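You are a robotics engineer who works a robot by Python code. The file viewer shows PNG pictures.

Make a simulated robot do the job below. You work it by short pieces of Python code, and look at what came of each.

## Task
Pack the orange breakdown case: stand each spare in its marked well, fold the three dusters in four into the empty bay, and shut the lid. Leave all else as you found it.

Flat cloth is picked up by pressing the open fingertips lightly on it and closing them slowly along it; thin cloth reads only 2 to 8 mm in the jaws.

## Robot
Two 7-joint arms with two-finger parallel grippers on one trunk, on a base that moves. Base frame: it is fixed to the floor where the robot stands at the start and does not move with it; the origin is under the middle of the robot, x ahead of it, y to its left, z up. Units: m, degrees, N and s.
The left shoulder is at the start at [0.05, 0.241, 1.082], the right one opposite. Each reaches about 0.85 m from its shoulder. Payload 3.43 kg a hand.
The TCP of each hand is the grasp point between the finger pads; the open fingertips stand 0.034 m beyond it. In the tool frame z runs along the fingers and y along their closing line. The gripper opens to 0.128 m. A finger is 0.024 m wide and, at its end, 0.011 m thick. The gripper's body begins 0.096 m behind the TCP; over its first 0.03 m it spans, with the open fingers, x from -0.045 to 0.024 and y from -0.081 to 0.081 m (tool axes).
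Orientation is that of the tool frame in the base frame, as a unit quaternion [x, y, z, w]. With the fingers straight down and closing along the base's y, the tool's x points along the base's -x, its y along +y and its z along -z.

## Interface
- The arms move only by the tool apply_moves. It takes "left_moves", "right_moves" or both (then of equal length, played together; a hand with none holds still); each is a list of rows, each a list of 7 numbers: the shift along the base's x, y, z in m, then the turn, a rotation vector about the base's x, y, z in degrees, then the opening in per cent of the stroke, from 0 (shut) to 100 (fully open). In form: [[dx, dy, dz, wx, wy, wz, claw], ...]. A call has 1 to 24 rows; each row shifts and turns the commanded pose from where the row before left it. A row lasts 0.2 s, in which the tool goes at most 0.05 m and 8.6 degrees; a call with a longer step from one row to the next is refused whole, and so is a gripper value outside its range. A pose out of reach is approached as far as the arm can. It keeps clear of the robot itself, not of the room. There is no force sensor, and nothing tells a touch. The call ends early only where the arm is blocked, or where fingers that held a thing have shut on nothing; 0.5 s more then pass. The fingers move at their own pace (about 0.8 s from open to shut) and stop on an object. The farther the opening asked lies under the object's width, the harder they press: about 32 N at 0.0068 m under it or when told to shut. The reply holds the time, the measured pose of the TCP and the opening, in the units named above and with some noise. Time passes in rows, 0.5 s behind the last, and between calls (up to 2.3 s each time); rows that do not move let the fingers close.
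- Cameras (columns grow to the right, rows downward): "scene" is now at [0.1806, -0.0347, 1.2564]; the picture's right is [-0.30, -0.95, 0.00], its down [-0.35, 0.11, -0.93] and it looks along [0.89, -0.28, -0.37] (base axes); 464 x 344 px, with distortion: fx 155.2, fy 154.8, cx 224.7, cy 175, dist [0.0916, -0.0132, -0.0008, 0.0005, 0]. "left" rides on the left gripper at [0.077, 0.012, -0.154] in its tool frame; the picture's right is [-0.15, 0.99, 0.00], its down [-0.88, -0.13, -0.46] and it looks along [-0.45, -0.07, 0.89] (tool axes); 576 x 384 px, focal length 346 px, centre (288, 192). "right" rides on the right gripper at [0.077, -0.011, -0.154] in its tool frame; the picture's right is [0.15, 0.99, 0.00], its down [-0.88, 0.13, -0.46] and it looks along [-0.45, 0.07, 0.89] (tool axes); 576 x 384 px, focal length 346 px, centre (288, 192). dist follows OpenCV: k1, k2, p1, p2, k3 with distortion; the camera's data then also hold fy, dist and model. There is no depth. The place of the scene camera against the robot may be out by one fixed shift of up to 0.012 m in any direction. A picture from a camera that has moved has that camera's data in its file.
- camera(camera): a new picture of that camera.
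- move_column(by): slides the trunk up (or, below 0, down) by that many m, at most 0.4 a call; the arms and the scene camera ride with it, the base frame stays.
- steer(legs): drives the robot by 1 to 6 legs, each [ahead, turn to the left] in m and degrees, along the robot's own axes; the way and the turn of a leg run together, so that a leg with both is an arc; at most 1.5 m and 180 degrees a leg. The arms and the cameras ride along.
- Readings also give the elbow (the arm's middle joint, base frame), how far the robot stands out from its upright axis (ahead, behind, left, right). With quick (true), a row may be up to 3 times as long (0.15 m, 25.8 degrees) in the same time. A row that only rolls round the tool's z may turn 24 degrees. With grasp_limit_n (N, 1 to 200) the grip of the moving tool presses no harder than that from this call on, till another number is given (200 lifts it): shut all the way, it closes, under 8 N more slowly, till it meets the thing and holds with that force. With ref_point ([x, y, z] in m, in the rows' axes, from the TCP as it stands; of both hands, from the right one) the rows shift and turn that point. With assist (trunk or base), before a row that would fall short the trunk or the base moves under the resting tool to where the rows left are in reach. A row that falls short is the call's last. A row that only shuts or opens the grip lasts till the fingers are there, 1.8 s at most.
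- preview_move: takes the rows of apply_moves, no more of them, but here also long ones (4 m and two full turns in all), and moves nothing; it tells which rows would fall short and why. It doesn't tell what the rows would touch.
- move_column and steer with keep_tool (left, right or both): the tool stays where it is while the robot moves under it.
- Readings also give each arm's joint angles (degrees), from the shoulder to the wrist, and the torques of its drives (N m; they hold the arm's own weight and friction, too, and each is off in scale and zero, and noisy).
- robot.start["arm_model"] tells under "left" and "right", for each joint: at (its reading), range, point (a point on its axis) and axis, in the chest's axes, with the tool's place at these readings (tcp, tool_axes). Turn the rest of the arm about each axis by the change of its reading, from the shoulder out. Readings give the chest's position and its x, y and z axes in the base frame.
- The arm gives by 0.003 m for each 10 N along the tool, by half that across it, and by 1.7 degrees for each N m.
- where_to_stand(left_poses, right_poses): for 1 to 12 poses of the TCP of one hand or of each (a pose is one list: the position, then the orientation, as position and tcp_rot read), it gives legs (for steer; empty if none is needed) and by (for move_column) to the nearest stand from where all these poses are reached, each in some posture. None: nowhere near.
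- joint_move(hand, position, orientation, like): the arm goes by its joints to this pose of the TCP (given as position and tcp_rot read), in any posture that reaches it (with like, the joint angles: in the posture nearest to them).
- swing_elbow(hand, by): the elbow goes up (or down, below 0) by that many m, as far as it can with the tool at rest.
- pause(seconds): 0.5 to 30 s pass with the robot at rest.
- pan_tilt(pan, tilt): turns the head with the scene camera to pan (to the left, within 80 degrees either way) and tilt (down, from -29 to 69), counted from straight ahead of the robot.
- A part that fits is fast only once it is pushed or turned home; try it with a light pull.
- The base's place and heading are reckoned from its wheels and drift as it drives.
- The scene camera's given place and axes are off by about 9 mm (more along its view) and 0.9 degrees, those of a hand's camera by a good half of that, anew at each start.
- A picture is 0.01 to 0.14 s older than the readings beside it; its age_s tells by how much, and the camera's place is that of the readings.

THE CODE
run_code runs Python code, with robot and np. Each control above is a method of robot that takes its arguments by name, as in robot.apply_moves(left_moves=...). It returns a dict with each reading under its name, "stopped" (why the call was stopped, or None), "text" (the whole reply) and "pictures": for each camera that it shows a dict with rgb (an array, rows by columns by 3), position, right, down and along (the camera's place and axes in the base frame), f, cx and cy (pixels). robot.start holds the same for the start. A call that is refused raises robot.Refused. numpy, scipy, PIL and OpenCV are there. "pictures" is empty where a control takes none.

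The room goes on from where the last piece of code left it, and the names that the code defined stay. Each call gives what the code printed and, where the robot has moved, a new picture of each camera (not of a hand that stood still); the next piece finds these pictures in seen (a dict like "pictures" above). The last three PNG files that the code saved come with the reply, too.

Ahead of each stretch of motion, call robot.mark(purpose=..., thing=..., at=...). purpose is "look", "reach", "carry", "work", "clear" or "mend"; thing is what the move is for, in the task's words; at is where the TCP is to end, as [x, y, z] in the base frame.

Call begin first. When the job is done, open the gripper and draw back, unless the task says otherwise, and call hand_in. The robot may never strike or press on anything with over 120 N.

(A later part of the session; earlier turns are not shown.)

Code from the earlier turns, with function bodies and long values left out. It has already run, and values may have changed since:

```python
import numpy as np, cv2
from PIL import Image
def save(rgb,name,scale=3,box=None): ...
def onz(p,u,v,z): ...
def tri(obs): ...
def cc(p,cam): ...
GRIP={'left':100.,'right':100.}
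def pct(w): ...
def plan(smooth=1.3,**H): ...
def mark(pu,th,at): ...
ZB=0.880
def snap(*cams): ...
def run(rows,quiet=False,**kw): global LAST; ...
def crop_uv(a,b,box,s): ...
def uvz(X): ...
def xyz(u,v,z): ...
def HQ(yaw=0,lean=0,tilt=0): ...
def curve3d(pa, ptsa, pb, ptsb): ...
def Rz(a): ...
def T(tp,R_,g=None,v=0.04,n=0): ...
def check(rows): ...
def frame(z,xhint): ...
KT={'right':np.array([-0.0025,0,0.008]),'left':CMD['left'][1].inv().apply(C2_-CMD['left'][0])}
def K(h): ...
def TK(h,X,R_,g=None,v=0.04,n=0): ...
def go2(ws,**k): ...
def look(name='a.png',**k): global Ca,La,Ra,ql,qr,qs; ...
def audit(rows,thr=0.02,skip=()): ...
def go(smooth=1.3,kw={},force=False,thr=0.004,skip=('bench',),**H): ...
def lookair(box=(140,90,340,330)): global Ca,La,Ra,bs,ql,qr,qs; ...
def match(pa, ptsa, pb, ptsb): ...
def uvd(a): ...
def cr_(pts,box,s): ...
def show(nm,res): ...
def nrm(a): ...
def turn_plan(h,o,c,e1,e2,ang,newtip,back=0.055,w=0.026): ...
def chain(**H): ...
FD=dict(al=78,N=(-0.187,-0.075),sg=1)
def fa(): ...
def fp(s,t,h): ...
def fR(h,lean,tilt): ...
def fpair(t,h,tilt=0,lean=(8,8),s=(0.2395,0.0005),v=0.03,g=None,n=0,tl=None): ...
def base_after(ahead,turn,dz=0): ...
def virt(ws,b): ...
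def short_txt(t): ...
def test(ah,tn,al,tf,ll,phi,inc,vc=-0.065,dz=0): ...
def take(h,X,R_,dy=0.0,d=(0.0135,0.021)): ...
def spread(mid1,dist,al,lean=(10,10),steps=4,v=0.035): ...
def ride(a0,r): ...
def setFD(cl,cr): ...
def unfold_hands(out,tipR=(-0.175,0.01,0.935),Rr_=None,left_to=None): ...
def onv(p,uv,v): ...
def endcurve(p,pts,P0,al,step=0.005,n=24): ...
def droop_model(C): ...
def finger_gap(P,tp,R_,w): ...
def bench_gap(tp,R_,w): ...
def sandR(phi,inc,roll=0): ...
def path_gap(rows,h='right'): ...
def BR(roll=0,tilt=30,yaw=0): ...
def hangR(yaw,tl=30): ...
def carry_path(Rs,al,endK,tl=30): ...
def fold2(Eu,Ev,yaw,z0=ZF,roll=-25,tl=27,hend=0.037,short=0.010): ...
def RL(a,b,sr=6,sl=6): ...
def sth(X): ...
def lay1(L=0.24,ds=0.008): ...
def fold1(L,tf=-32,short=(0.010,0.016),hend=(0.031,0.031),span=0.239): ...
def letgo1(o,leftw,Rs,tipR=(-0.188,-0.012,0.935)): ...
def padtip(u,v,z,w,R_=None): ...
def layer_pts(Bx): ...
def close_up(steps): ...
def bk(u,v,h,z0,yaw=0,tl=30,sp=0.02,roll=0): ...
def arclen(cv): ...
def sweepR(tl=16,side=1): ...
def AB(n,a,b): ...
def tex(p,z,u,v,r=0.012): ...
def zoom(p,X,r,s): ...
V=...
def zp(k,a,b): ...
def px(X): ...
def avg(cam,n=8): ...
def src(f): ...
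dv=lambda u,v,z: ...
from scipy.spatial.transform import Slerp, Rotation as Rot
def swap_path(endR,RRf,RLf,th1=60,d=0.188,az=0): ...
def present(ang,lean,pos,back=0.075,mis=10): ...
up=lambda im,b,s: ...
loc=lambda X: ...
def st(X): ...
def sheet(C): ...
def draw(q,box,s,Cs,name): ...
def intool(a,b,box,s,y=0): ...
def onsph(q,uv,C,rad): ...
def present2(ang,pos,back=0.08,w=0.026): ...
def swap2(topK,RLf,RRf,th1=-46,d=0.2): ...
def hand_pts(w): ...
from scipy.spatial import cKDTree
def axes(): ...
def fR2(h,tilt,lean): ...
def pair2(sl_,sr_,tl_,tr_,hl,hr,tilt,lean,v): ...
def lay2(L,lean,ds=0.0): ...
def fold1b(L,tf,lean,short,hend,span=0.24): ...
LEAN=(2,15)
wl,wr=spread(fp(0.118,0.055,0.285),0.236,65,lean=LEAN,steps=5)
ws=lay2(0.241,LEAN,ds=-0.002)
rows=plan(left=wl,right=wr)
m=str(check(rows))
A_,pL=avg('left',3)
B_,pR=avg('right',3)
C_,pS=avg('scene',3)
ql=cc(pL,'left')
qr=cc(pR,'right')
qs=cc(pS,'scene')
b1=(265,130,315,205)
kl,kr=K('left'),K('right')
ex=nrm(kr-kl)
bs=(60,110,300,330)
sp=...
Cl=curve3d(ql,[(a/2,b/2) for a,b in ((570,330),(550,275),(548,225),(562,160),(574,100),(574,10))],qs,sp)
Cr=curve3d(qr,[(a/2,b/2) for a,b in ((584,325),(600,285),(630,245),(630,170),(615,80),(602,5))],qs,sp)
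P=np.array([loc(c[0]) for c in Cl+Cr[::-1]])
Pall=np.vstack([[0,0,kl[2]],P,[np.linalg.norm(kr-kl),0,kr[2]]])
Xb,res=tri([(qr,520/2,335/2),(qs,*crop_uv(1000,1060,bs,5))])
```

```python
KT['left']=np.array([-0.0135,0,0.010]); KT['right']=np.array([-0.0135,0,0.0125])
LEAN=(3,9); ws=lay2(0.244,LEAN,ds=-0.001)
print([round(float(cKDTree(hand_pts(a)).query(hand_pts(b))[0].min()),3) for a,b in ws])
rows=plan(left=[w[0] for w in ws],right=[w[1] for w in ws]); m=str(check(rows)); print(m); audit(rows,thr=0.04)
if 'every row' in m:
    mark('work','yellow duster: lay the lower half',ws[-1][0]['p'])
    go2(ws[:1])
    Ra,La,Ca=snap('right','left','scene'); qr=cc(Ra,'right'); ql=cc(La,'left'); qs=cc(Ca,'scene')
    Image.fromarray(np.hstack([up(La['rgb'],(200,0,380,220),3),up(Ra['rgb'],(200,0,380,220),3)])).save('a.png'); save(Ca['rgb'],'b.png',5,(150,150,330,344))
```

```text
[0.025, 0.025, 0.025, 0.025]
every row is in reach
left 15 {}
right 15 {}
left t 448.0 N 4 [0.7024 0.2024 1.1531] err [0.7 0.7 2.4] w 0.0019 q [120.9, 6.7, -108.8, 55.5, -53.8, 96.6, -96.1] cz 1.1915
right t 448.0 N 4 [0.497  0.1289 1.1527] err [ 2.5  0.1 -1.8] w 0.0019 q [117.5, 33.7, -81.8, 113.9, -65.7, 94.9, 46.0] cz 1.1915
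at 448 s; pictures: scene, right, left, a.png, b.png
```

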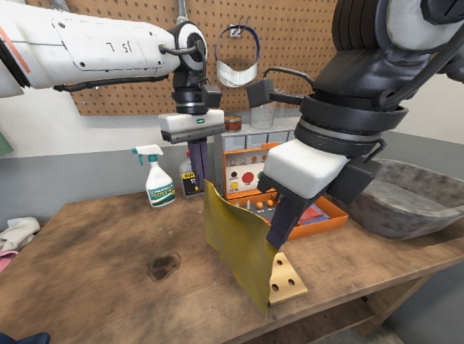

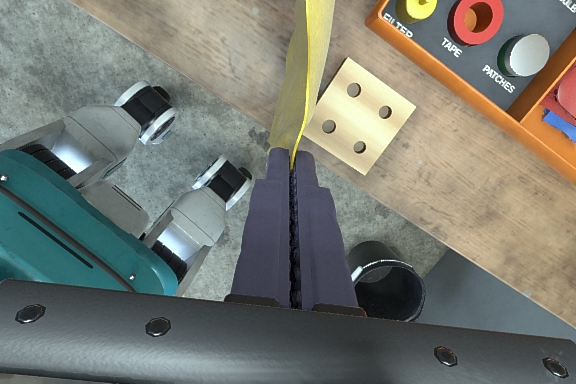

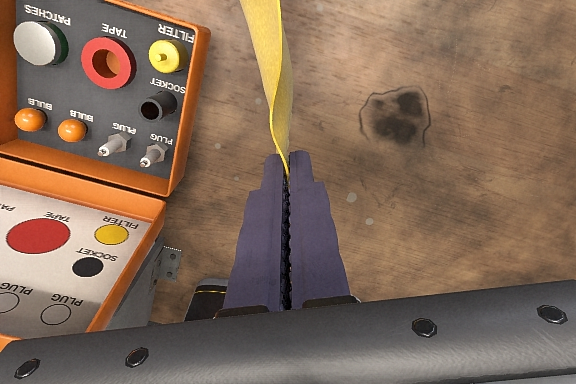

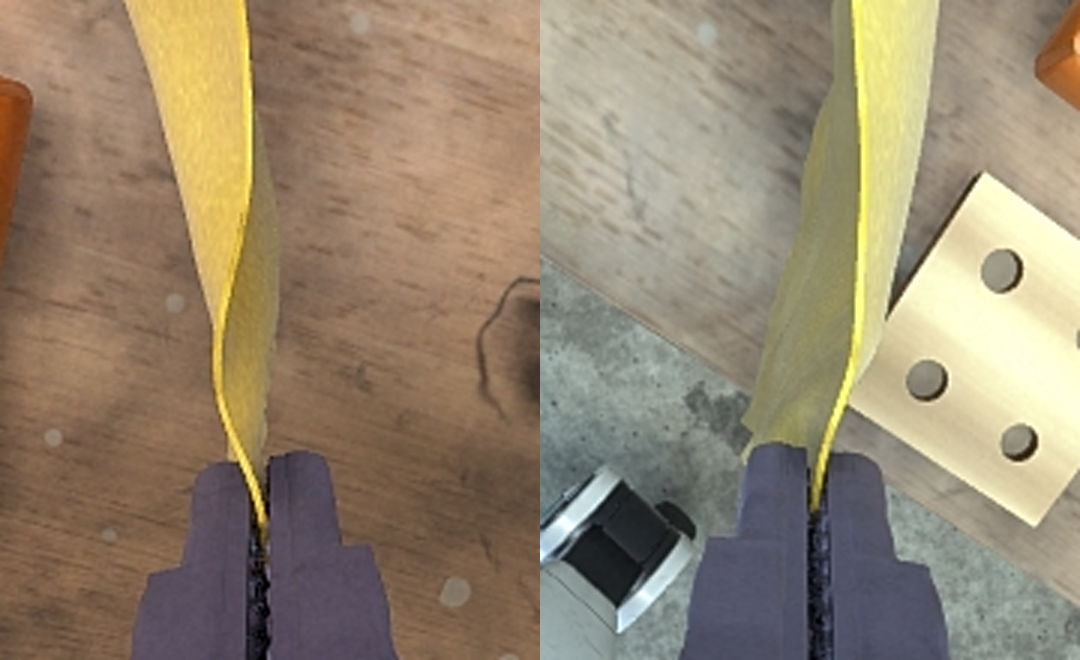

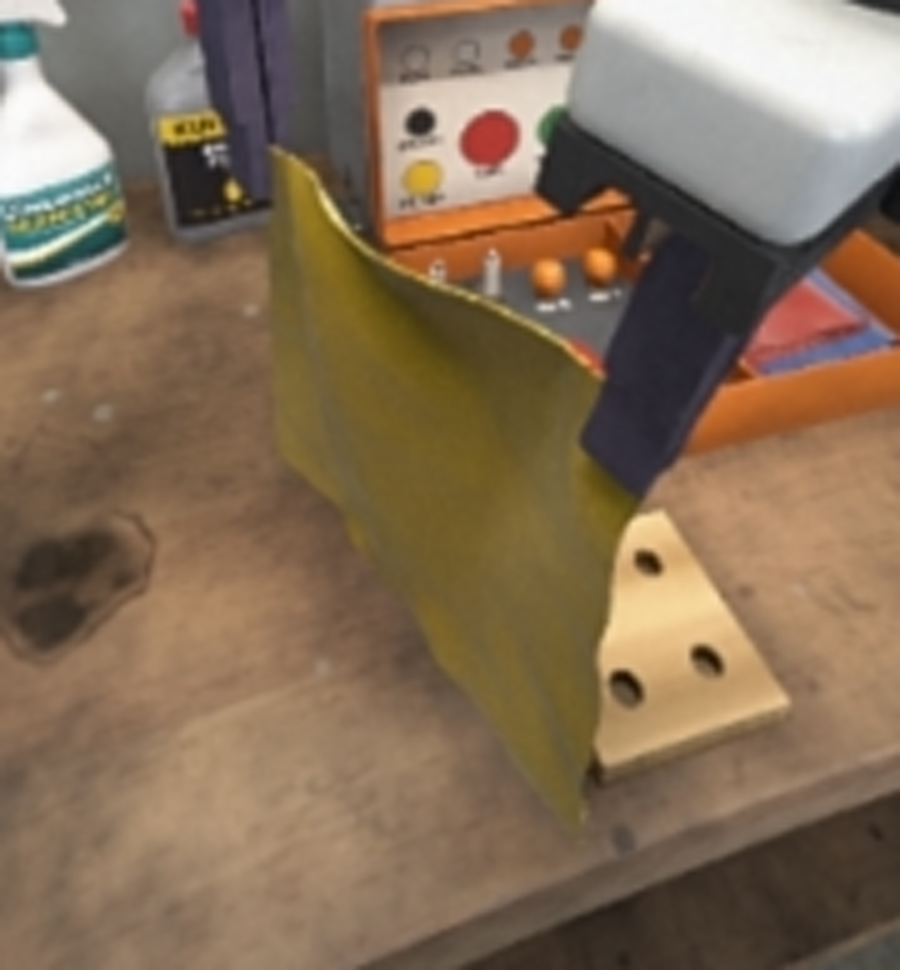

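```python
go2(ws[1:])
TOP2=dict(u0=-0.26,u1=0.1,v0=-0.30,v1=0.04,res=0.0006)
look(**TOP2)
```

```text
left t 451.8 N 13 [0.6526 0.3424 1.0106] err [0.2 0.7 1.9] w 0.0019 q [120.2, 34.9, -119.5, 102.2, -64.4, 77.5, -84.4] cz 1.1913
right t 451.8 N 13 [0.4471 0.2689 1.0108] err [ 1.8  0.3 -1.6] w 0.0019 q [108.9, 11.3, -93.0, 125.6, -82.4, 74.6, 76.6] cz 1.1913
at 452 s; pictures: scene, right, left, a.png
```

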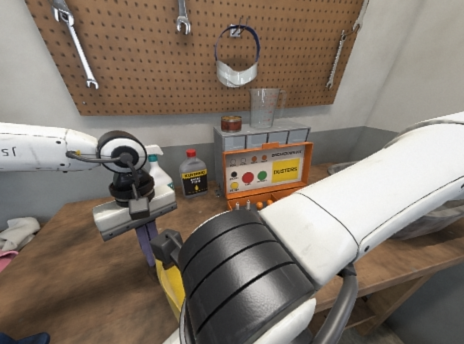

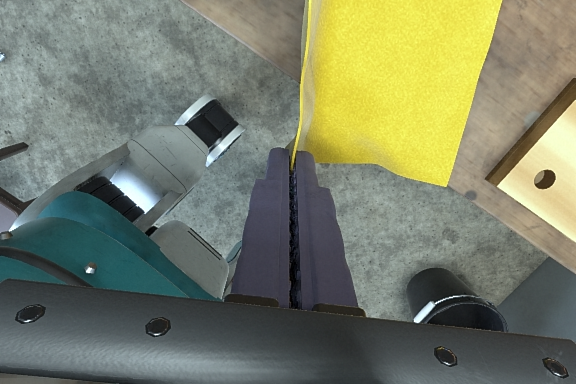

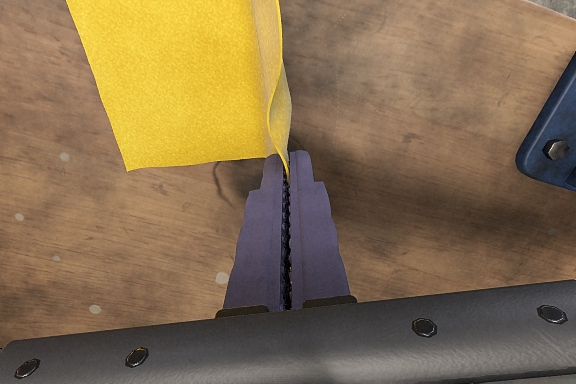

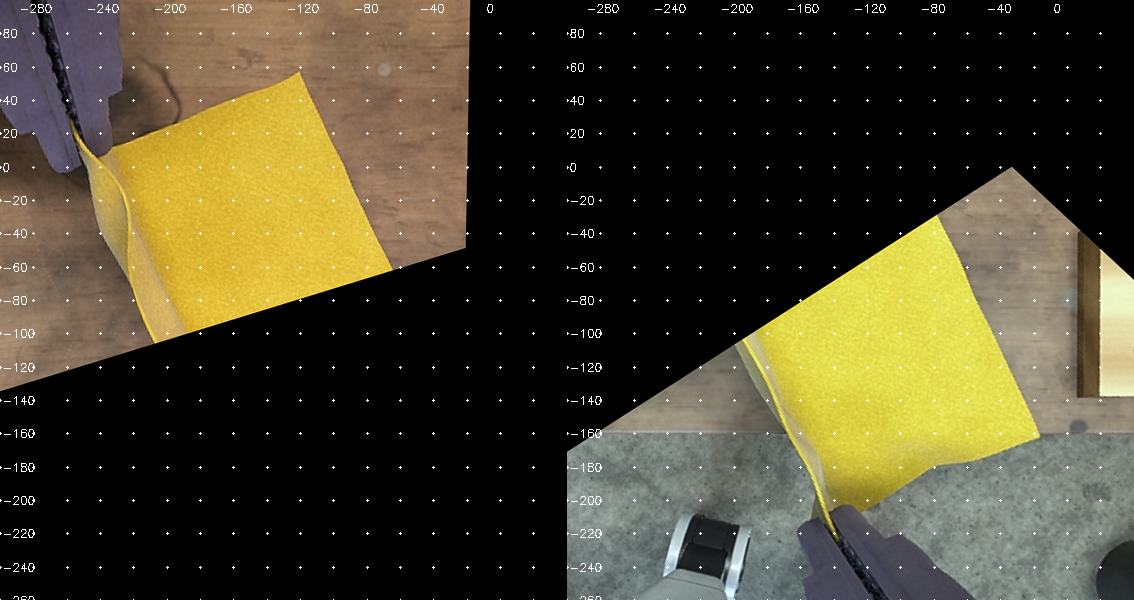

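```python
cl=uvz(onz(ql,127.5,170.5,ZB+0.001))[:2]; cr=uvz(onz(qr,448,186,ZB+0.001))[:2]
print(cl,cr); L=setFD(cl,cr); print(L,FD); print(st(K('left')),st(K('right')))
for lean,tf in (((3,10),(-28,-32)),((2,12),(-26,-32)),((0,12),(-24,-32)),((-2,13),(-22,-30))):
    ws,o=fold1b(L,tf,lean,(0.0155,0.0145),(0.034,0.0315),span=0.243)
    allw=ws+[o]
    rows=plan(left=[w[0] for w in allw],right=[w[1] for w in allw]); m=str(check(rows))
    print(lean,tf,round(min(float(cKDTree(hand_pts(a)).query(hand_pts(b))[0].min()) for a,b in allw),3),m[:170])
    if 'every row' in m: break
audit(rows,thr=0.04)
for a,b in allw: print(st(a['p']+a['R'].apply([0,0,.034])),st(b['p']+b['R'].apply([0,0,.034])))
```

```text
[ 0.0571 -0.1211] [-0.1604 -0.0145]
0.24222944176944394 {'al': np.float64(63.90470606426652), 'N': (np.float64(-0.18680517776474986), np.float64(-0.06840957826149946)), 'sg': 1}
[ 0.2467 -0.0781  0.118 ] [ 0.0027 -0.0828  0.118 ]
(3, 10) (-28, -32) 0.027 left hand would fall short: row 12, 13 (row 12: the arm would meet the robot's body; short by 0.012 m and 0.0 degrees; no clear posture reaches the last pose from here; i
(2, 12) (-26, -32) 0.028 every row is in reach
left 13 {'bench': (0.0121, 9), 'spares': (0.0316, 10)}
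right 13 {'bench': (0.0125, 9), 'block': (0.0196, 10)}
[ 0.2283 -0.0544  0.089 ] [ 0.0173 -0.0542  0.0939]
[ 0.2283 -0.013   0.0726] [ 0.0173 -0.0123  0.0767]
[0.2283 0.0185 0.0408] [0.0173 0.0198 0.0442]
[0.2283 0.0342 0.0129] [0.0173 0.0358 0.016 ]
[0.2283 0.0566 0.0387] [0.0173 0.0581 0.0419]
at 452 s; pictures: scene
```

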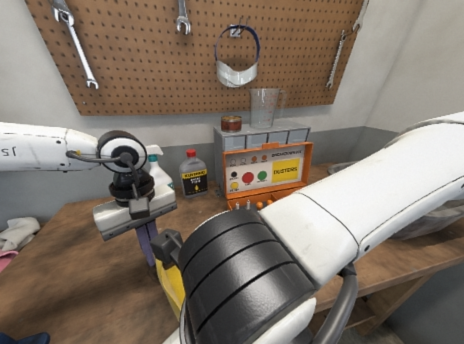

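```python
mark('work','yellow duster: first fold',ws[-1][0]['p'])
go2(ws)
look(**TOP2)
Image.fromarray(np.hstack([La['rgb'],Ra['rgb']])).resize((1728,576)).save('b.png')
```

```text
left t 455.1 N 11 [0.6927 0.2221 0.9257] err [-0.2  0.7  2.3] w 0.0019 q [95.0, -10.5, -123.9, 35.4, -60.5, 100.7, -100.2] cz 1.1909
right t 455.1 N 11 [0.4918 0.1405 0.9229] err [ 2.7 -0.  -1.3] w 0.0019 q [84.3, 50.4, -97.3, 117.8, -74.0, 56.7, 23.5] cz 1.1909
at 455 s; pictures: scene, right, left, a.png, b.png
```

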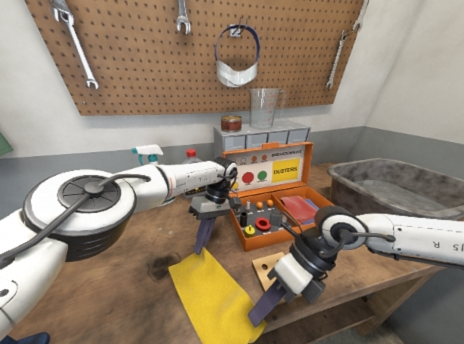

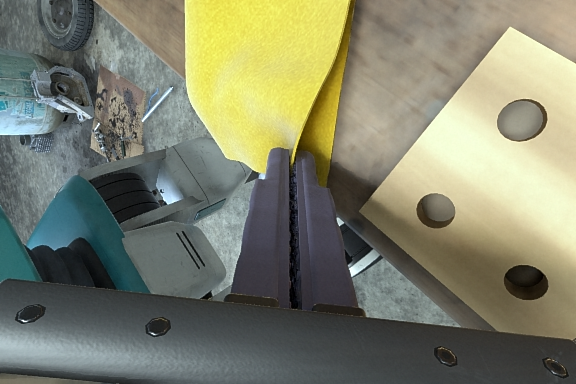

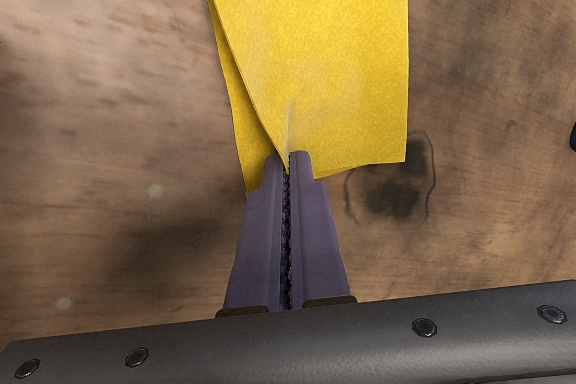

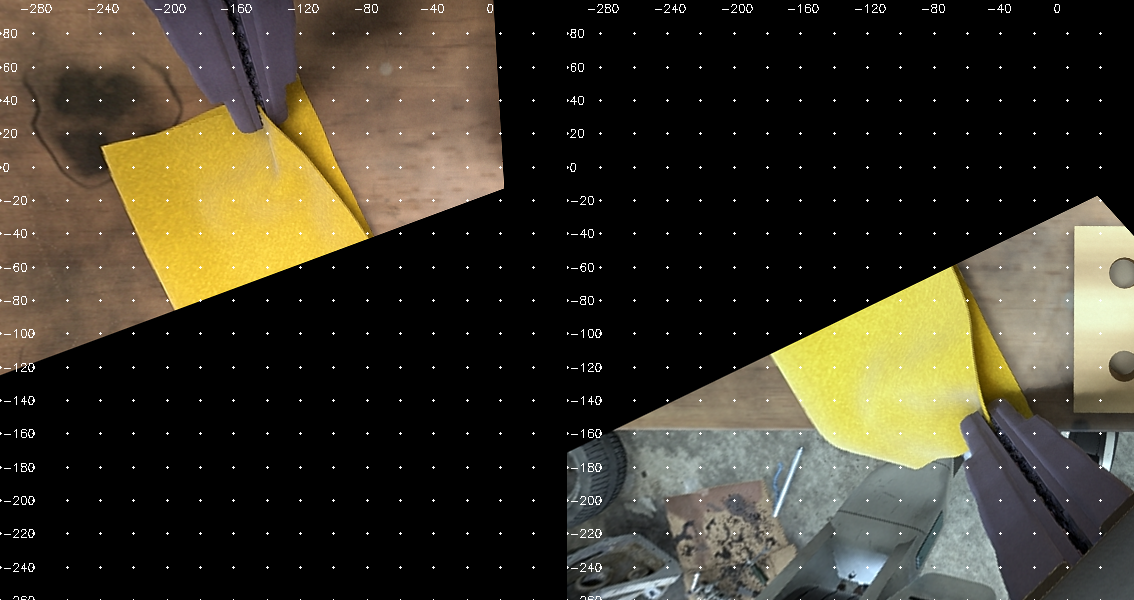

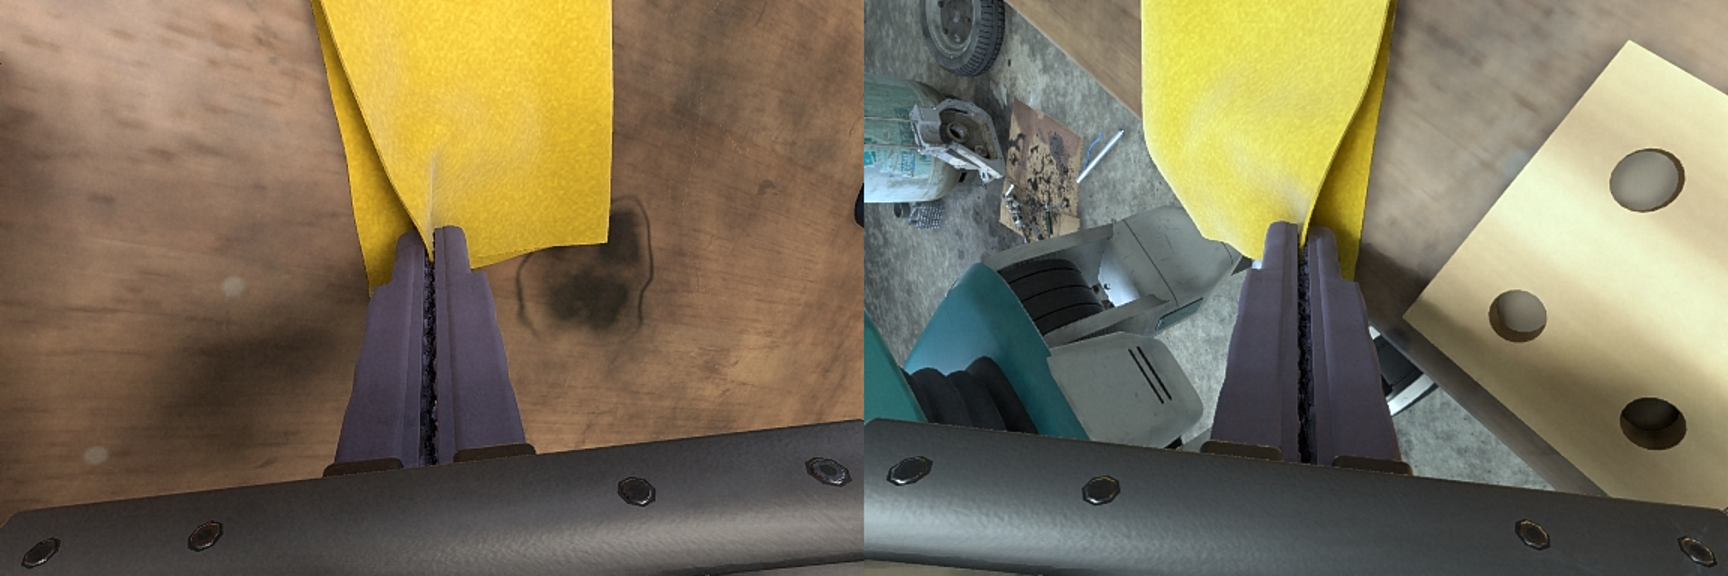

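```python
Rs=sandR(68,21,-4)
lw=[T(xyz(0.055,-0.15,0.985),Rz(-45)*HQ(90,0),v=.03),T(xyz(0.0,-0.34,1.10),Rz(-15)*HQ(90,-10),v=.04)]
wl,wr=letgo1(o,lw,Rs,tipR=(-0.194,-0.005,0.935))
wr[1]=T(xyz(-0.178,-0.002,0.945),wr[1]['R'],v=wr[1]['v'])
for w in wl+wr: print(np.round(uvz(w['p']+w['R'].apply([0,0,.034])),3),np.round(uvd(w['R'].apply([0,0,1])),2),np.round(uvd(w['R'].apply([1,0,0])),2),w['g'])
g0=dict(GRIP); GRIP['left']=GRIP['right']=pct(0.015)
rows=plan(left=wl,right=wr); m=str(check(rows)); print(m); audit(rows,thr=0.04)
GRIP.update(g0)
```

```text
[ 0.043 -0.118  0.919] [-0.22 -0.36 -0.91] [-0.89  0.45  0.03] None
[ 0.055 -0.15   0.985] [ 0.  0. -1.] [-0.71  0.71  0.  ] None
[ 0.   -0.34  1.1 ] [-0.04  0.17 -0.98] [-0.25  0.95  0.17] None
[-0.146 -0.024  0.922] [-0.03 -0.54 -0.84] [ 0.93 -0.33  0.18] None
[-0.178 -0.002  0.945] [ 0.28 -0.55 -0.79] [ 0.3  -0.73  0.61] None
[-0.194 -0.005  0.935] [ 0.43 -0.76 -0.49] [-0.73 -0.61  0.31] 48.4375
every row is in reach
left 19 {'bench': (0.0092, 0), 'spares': (0.0308, 0)}
right 19 {'bench': (0.0089, 0), 'block': (0.0124, 0)}
at 455 s; pictures: scene
```

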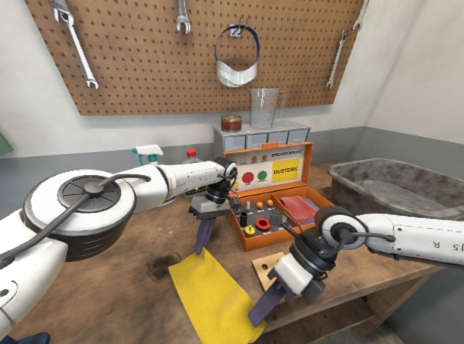

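```python
if 'every row' in m:
    mark('clear','yellow duster',wl[-1]['p'])
    run({'left':[[0,0,0,0,0,0,pct(0.015)]],'right':[[0,0,0,0,0,0,pct(0.015)]]},quiet=True)
    go(left=wl,right=wr)
    Ra,Ca=snap('right','scene'); qr=cc(Ra,'right'); qs=cc(Ca,'scene'); V['Z1']=qr; V['Z1s']=qs
    save(Ra['rgb'],'a.png',4,(170,10,430,250)); save(Ca['rgb'],'b.png',5,(130,230,330,344))
```

```text
left t 460.4 N 19 [0.6754 0.4453 1.1361] err [0.1 0.7 2.6] w 0.0149 q [140.3, 54.9, -123.6, 100.5, -54.4, 88.7, -53.1] cz 1.1923
right t 460.4 N 19 [0.4331 0.1005 0.9499] err [ 2.8  0.2 -1.7] w 0.0615 q [66.2, 87.6, -98.9, 138.7, -58.9, 18.3, -133.8] cz 1.1923
at 460 s; pictures: scene, right, left, a.png, b.png
```

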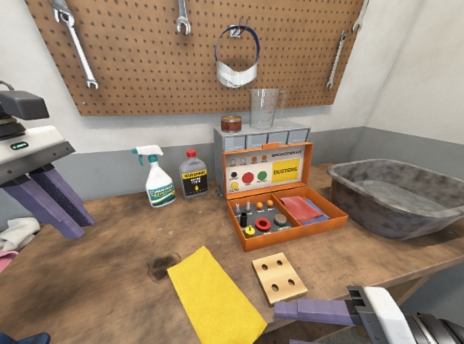

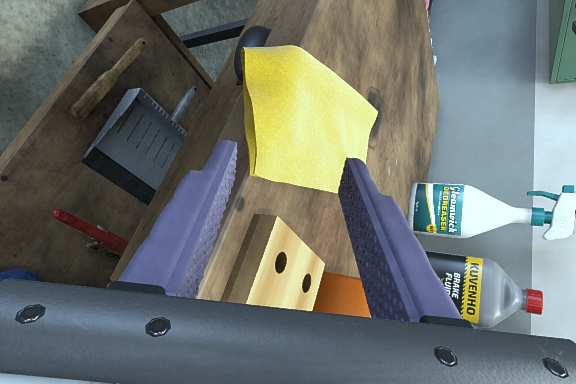

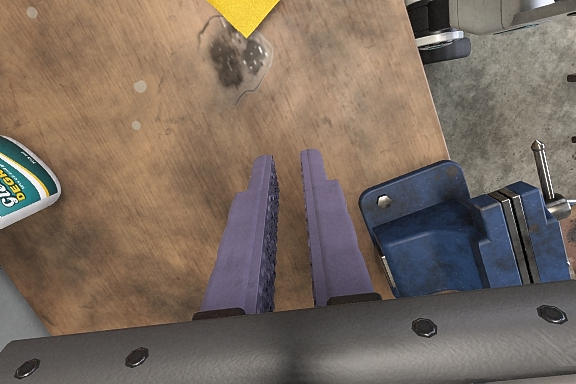

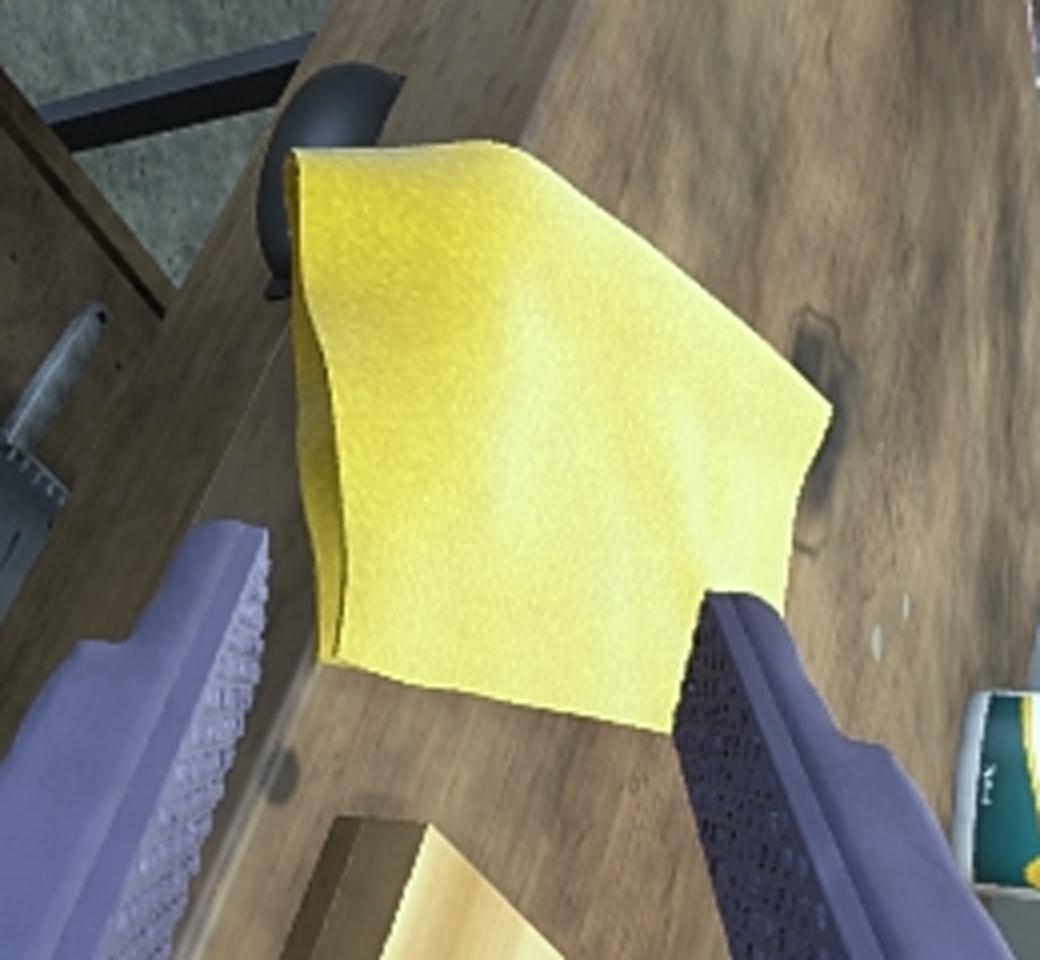

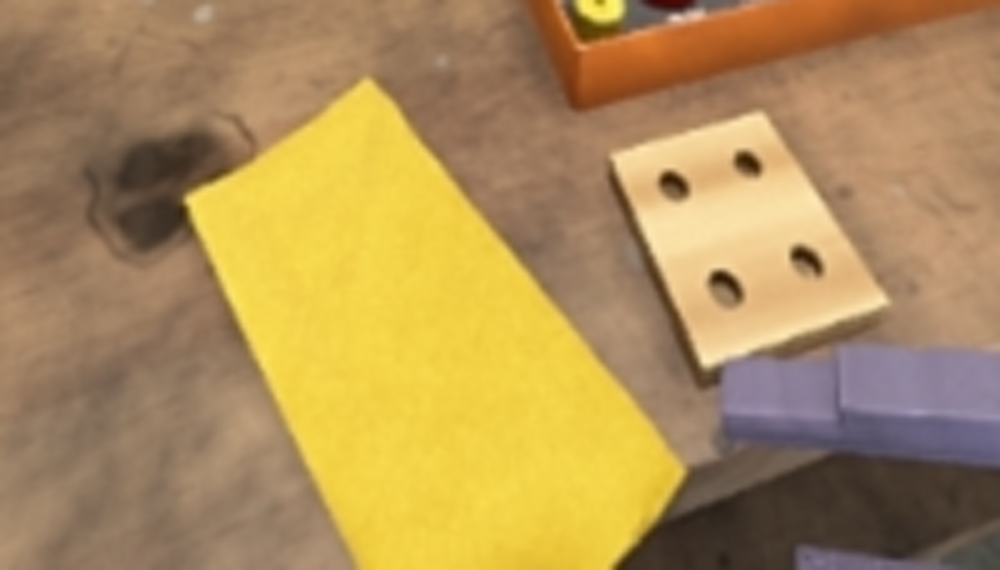

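```python
bZ1=(225,35,285,190); save(Ra['rgb'],'a.png',7,bZ1)
b4=(170,10,430,250)
upZ=cr_([(335,658),(343,610),(347,560),(343,500),(338,430),(328,370),(313,325),(303,270),(299,200),(298,152)],b4,4)
loZ=cr_([(320,661),(316,600),(311,540),(301,490),(297,420),(294,350),(292,270),(288,200),(289,160),(296,150)],b4,4)
Pu,res=tri([(qr,*upZ[0]),(qs,*crop_uv(688,470,(130,230,330,344),5))]); print(np.round(uvz(Pu),4),res)
Pl=onz(qr,*loZ[0],ZB+0.001); print(np.round(uvz(Pl),4))
for nm,pts,P in (('up',upZ,onz(qr,*upZ[0],ZB+0.004)),('lo',loZ,Pl)):
    c=endcurve(qr,pts,P,FD['al'],step=0.01,n=12); print(nm); print(np.round([uvz(x) for x in c],4))
```

```text
[-0.1672 -0.0151  0.8894] [0.0005415362834973124, 0.0005415362834972773]
[-0.1608 -0.0177  0.881 ]
up
[[-0.1606 -0.0186  0.884 ]
 [-0.165  -0.0276  0.8849]
 [-0.1695 -0.0366  0.8846]
 [-0.1735 -0.0456  0.8824]
 [-0.1774 -0.0545  0.8801]
 [-0.1801 -0.0635  0.8766]
 [-0.1816 -0.0725  0.8719]
 [-0.1835 -0.0815  0.866 ]
 [-0.1856 -0.0905  0.8615]
 [-0.1883 -0.0994  0.858 ]
 [-0.1921 -0.1084  0.8558]
 [-0.1963 -0.1174  0.8542]
 [-0.1922 -0.1264  0.8474]]
lo
[[-0.1608 -0.0177  0.881 ]
 [-0.1646 -0.0267  0.8787]
 [-0.1682 -0.0357  0.8761]
 [-0.1704 -0.0447  0.8719]
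 [-0.1727 -0.0536  0.8679]
 [-0.1766 -0.0626  0.8657]
 [-0.1807 -0.0716  0.8639]
 [-0.1847 -0.0806  0.862 ]
 [-0.1889 -0.0896  0.8604]
 [-0.1929 -0.0985  0.8584]
 [-0.1969 -0.1075  0.8565]
 [-0.1993 -0.1165  0.8561]]
at 460 s; pictures: a.png
```

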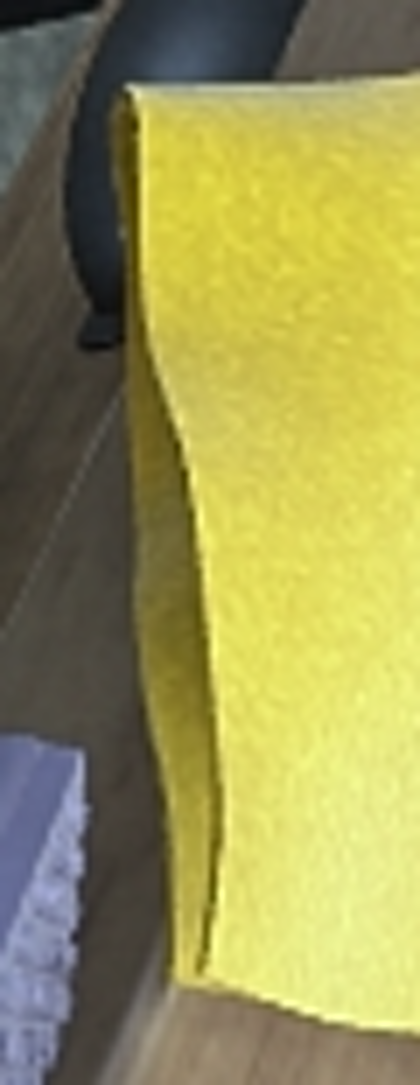

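```python
CU=[(x,0) for x in endcurve(qr,upZ,onz(qr,*upZ[0],ZB+0.005),FD['al'],step=0.01,n=12)]; CL=[(x,0) for x in endcurve(qr,loZ,Pl,FD['al'],step=0.01,n=12)]
def sheet(C):
    P=np.array([uvz(c[0]) for c in C]); s=np.r_[0,np.cumsum(np.linalg.norm(np.diff(P,axis=0),axis=1))]
    t=np.arange(0,s[-1],0.002); Q=np.c_[[np.interp(t,s,P[:,i]) for i in range(3)]].T
    out=[]
    for q,tt in zip(Q,t):
        ln=min(0.15,max(0.0,(0.12-tt))/np.sin(np.radians(FD['al']))+0.002)
        for k in np.arange(0,ln,0.003): out.append(xyz(q[0],q[1]-k,q[2]))
    return np.array(out)
PC=np.vstack([sheet(CU),sheet(CL)])
for phi,inc,roll in ((66,22,-9),(66,17,-12),(66,14,-16),(62,17,-12),(70,15,-14)):
    Rs=sandR(phi,inc,roll); zs=Rs.apply([0,0,1]); w0=0.062
    pin=padtip(-0.178,-0.094,0.846,w0)
    wz=[T(pin-0.058*zs+[0,0,-0.008],Rs,g=pct(w0),v=.02),T(pin,Rs,v=.012),T(padtip(-0.182,-0.094,0.877,0.016),Rs,g=pct(0.016),v=.008)]
    rows=plan(right=wz,smooth=0.8); m=str(check(rows)); g=path_gap(rows)
    print(phi,inc,roll,len(rows['right']),m[:160]); print(g)
```

```text
66 22 -9 12 every row is in reach
[[46. 38. 32. 29. 27. 23. 18. 14.  9.  6.  9. 10.]
 [67. 59. 51. 43. 37. 32. 28. 24. 21. 20.  4.  8.]
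 [46. 36. 29. 24. 20. 14. 10.  9.  7.  5. -5. -5.]]
66 17 -12 12 right hand would fall short: row 6 (row 6: joint 7 at its end (1 is at the shoulder); short by 0.004 m and 1.0 degrees; another posture of the arm reaches the l
[[46. 38. 33. 30. 29. 24. 19. 15. 10.  6.  8.  9.]
 [68. 59. 51. 44. 39. 35. 31. 27. 23. 21.  5.  9.]
 [46. 37. 31. 27. 24. 19. 13. 11. 10.  8. -5. -5.]]
66 14 -16 13 right hand would fall short: row 6 (row 6: joint 7 at its end (1 is at the shoulder); short by 0.011 m and 6.0 degrees; another posture of the arm reaches the l
[[46. 40. 35. 31. 30. 27. 23. 18. 14.  9.  5.  8.  8.]
 [69. 61. 54. 48. 43. 39. 35. 32. 28. 25. 23.  7. 10.]
 [47. 39. 33. 29. 27. 25. 19. 14. 12. 11.  9. -5. -5.]]
62 17 -12 12 every row is in reach
[[46. 39. 34. 32. 32. 27. 22. 16. 11.  6.  9. 10.]
 [68. 59. 51. 44. 39. 35. 31. 27. 23. 21.  5.  9.]
 [46. 38. 32. 29. 26. 20. 14. 12. 10.  8. -5. -5.]]
70 15 -14 13 right hand would fall short: row 6, 7 (row 6: joint 7 at its end (1 is at the shoulder); short by 0.005 m and 4.0 degrees; another posture of the arm reaches th
[[46. 39. 33. 29. 27. 23. 20. 16. 12.  8.  5.  8.  8.]
 [69. 61. 54. 47. 42. 37. 34. 30. 27. 24. 23.  6. 10.]
 [47. 38. 32. 27. 24. 23. 17. 13. 12. 10.  8. -5. -5.]]
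at 460 s; pictures: scene
```

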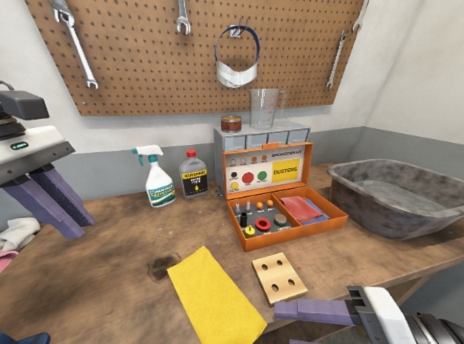

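```python
Rs=sandR(62,17,-12); zs=Rs.apply([0,0,1]); w0=0.062
pin=padtip(-0.178,-0.094,0.846,w0)
wz=[T(pin-0.058*zs+[0,0,-0.008],Rs,g=pct(w0),v=.02)]
rows=plan(right=wz); m=str(check(rows)); g=path_gap(rows); print(m,g.min(1))
if 'every row' in m and g.min()>8:
    mark('reach','yellow duster: end of the folded strip',wz[-1]['p'])
    run(rows)
    Ra,=snap('right'); qr=cc(Ra,'right'); V['Z2']=qr
    bZ=(220,40,370,260); save(Ra['rgb'],'b.png',6,bZ)
```

```text
every row is in reach [32. 39. 27.]
right t 462.8 N 6 [0.4255 0.1479 0.8938] err [ 2.6 -1.4 -0.1] w 0.0615 q [-27.7, 38.7, -5.0, 129.5, -83.7, 51.4, -172.7] cz 1.1917
at 463 s; pictures: scene, right, b.png
```

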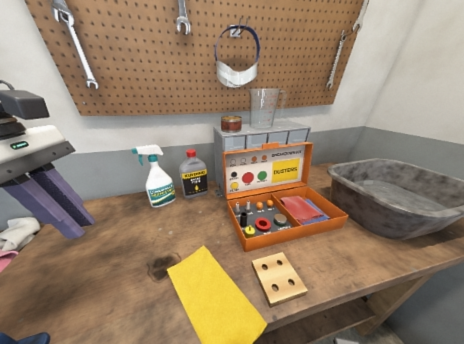

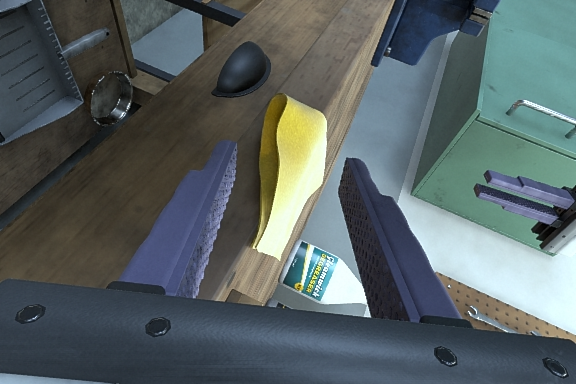

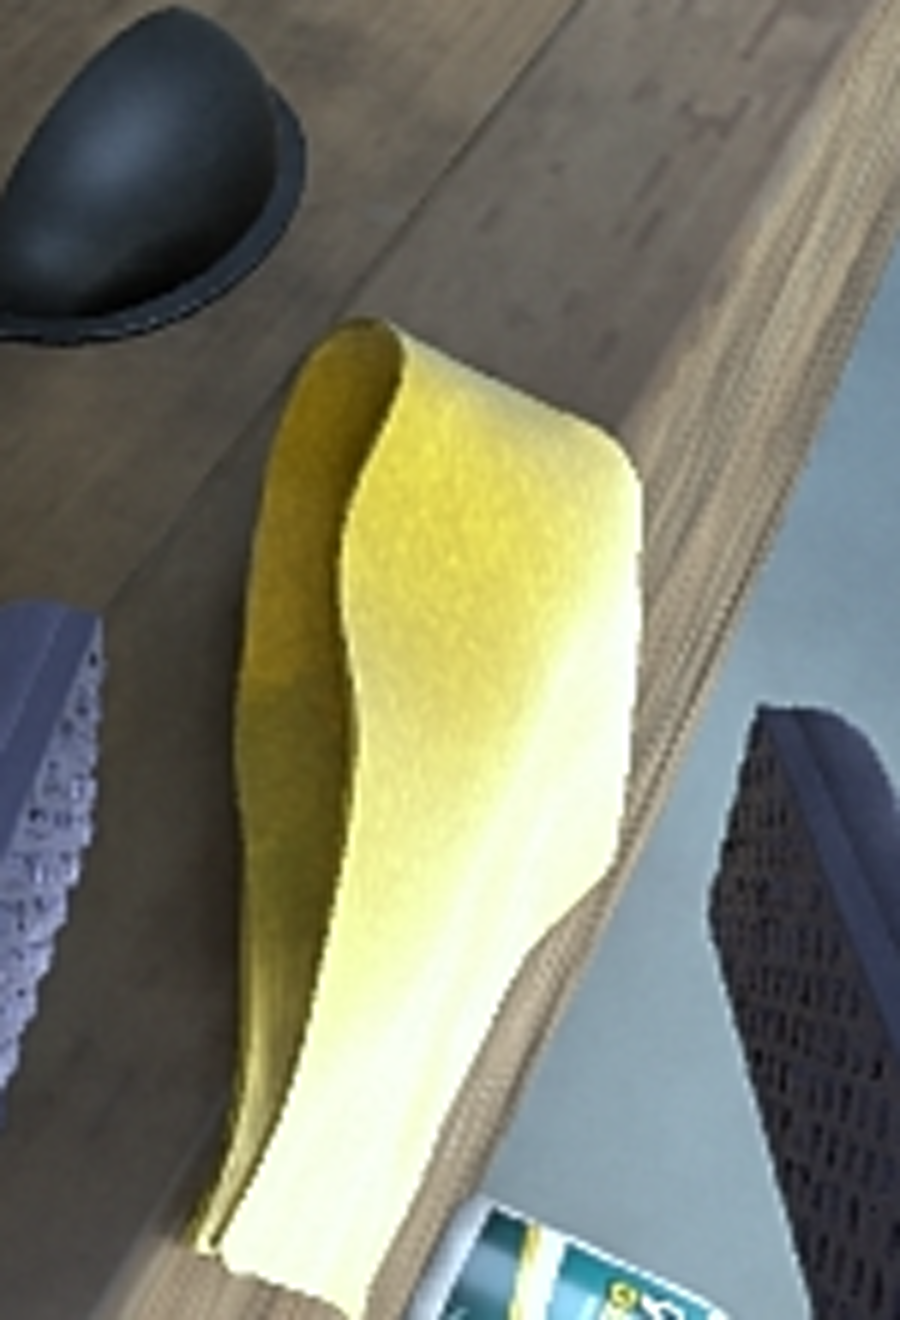

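```python
up2=cr_([(217,1252),(245,1190),(280,1110),(305,1030),(328,930),(348,830),(357,740),(350,660),(340,580),(348,505),(378,440),(402,380),(402,345),(383,320)],bZ,6)
lo2=cr_([(197,1250),(218,1190),(240,1100),(243,1000),(244,880),(237,780),(238,700),(247,600),(262,500),(280,410),(310,350),(345,322),(383,320)],bZ,6)
CU=curve3d(V['Z1'],upZ,V['Z2'],up2); CL=curve3d(V['Z1'],loZ,V['Z2'],lo2)
for C in (CU,CL):
    P=np.array([uvz(c[0]) for c in C]); s=np.r_[0,np.cumsum(np.linalg.norm(np.diff(P,axis=0),axis=1))]
    print(np.round(np.c_[P,s,[c[1] for c in C]],4))
PC=np.vstack([sheet(CU),sheet(CL)])
print(np.round([uvd(Rs.apply(e)) for e in np.eye(3)],3))
rows=plan(right=[T(pin,Rs,v=.012)]); print(check(rows)); print(path_gap(rows))
```

```text
[[-0.1619 -0.0179  0.8852  0.      0.0001]
 [-0.1643 -0.0269  0.8847  0.0094  0.    ]
 [-0.1678 -0.0359  0.8839  0.019   0.    ]
 [-0.1729 -0.0461  0.8818  0.0306  0.    ]
 [-0.178  -0.0591  0.8782  0.0451  0.    ]
 [-0.1828 -0.0703  0.8739  0.058   0.    ]
 [-0.1861 -0.0796  0.8683  0.0693  0.    ]
 [-0.1882 -0.0934  0.8609  0.0851  0.    ]
 [-0.1955 -0.1056  0.8592  0.0995  0.    ]
 [-0.1985 -0.117   0.8558  0.1117  0.    ]]
[[-0.1636 -0.0162  0.8835  0.      0.0002]
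 [-0.1691 -0.0258  0.8819  0.0112  0.    ]
 [-0.172  -0.0375  0.8774  0.024   0.    ]
 [-0.1747 -0.0474  0.8723  0.0356  0.    ]
 [-0.1736 -0.0668  0.8618  0.0576  0.    ]
 [-0.1746 -0.0856  0.8531  0.0784  0.    ]
 [-0.1779 -0.1067  0.8451  0.1011  0.    ]
 [-0.185  -0.1208  0.8423  0.1172  0.    ]
 [-0.1927 -0.1235  0.8465  0.1264  0.    ]
 [-0.1949 -0.1231  0.8501  0.1307  0.    ]]
[[-0.892 -0.406 -0.199]
 [-0.049 -0.35   0.935]
 [ 0.449 -0.844 -0.292]]
every row is in reach
[[30. 24. 19. 13.  8.  6.]
 [39. 35. 31. 27. 24. 22.]
 [23. 17. 11.  6.  4.  4.]]
at 463 s; pictures: scene
```

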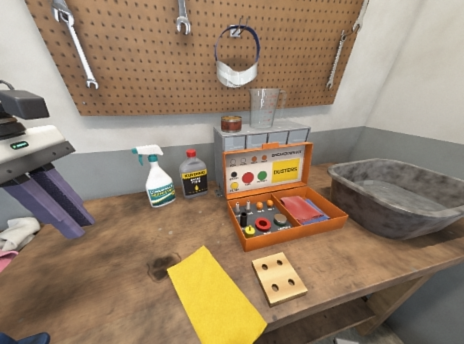

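```python
w0=0.068
wA=[T(padtip(-0.190,-0.082,0.835,w0),Rs,g=pct(w0),v=.014),T(padtip(-0.1775,-0.120,0.832,w0),Rs,v=.012)]
wB=[T(padtip(-0.178,-0.120,0.848,w0),Rs,v=.007),T(padtip(-0.187,-0.120,0.857,w0),Rs,v=.007),T(padtip(-0.195,-0.120,0.870,0.06),Rs,g=pct(0.06),v=.007),T(padtip(-0.196,-0.119,0.884,0.046),Rs,g=pct(0.046),v=.007)]
rows=plan(right=wA,smooth=0.8); m=str(check(rows)); g=path_gap(rows); print(m); print(g)
print(path_gap(plan(right=wA+wB,smooth=0.6))); print(chain(right=wA+wB))
```

```text
every row is in reach
[[29. 25. 21. 17. 14. 11.  7.  5.]
 [40. 33. 27. 22. 19. 17. 15. 14.]
 [25. 22. 20. 18. 15. 12.  9.  8.]]
[[29. 25. 20. 16. 13.  9.  6.  5.  6.  7. 12. 16. 21. 23. 24.]
 [39. 32. 26. 21. 19. 17. 15. 19. 26. 32. 38. 43. 46. 46. 50.]
 [25. 22. 20. 17. 14. 11.  8.  3. -3. -5. -3. -5. -4.  1.  3.]]
every row is in reach
at 463 s; pictures: scene
```

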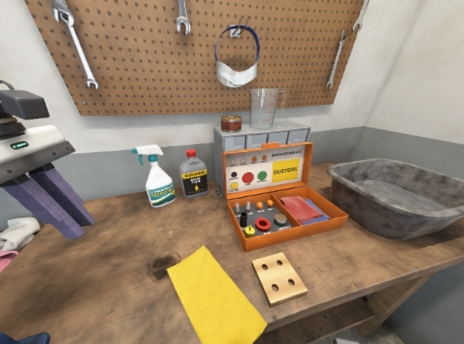

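```python
wA=[T(padtip(-0.191,-0.084,0.835,w0),Rs,g=pct(w0),v=.014),T(padtip(-0.1787,-0.125,0.832,w0),Rs,v=.012)]
wB=[T(padtip(-0.179,-0.125,0.847,w0),Rs,v=.007),T(padtip(-0.187,-0.125,0.856,w0),Rs,v=.007),T(padtip(-0.194,-0.124,0.869,0.06),Rs,g=pct(0.06),v=.007),T(padtip(-0.194,-0.123,0.883,0.046),Rs,g=pct(0.046),v=.007)]
rows=plan(right=wA,smooth=0.8); m=str(check(rows)); g=path_gap(rows); print(m,g.min(1))
if 'every row' in m and g.min()>=4:
    mark('reach','yellow duster: end of the folded strip',wA[-1]['p'])
    run(rows)
    V['Z3']=cc(snap('right')[0],'right')
    mark('work','yellow duster: lift the strip end',wB[-1]['p'])
    run(plan(right=wB,smooth=0.6))
    Ra,Ca=snap('right','scene'); qr=cc(Ra,'right'); qs=cc(Ca,'scene'); V['Z4']=qr
    b3=(190,80,400,320)
    save(V['Z3']['rgb'],'a.png',3,b3); save(Ra['rgb'],'b.png',5,b3); save(Ca['rgb'],'c.png',5,(130,230,330,344))
```

```text
every row is in reach [ 6. 15.  6.]
right t 464.8 N 8 [0.4586 0.2271 0.874 ] err [ 2.7 -0.4  0.3] w 0.0676 q [-18.3, 29.0, -22.4, 126.8, -103.5, 47.2, -162.8] cz 1.1917
right t 466.8 N 8 [0.4431 0.2216 0.9147] err [ 2.5 -1.5  0.2] w 0.0456 q [-20.3, 31.5, -18.8, 135.5, -105.8, 49.5, -154.9] cz 1.1916
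at 467 s; pictures: scene, right, a.png, b.png, c.png
```

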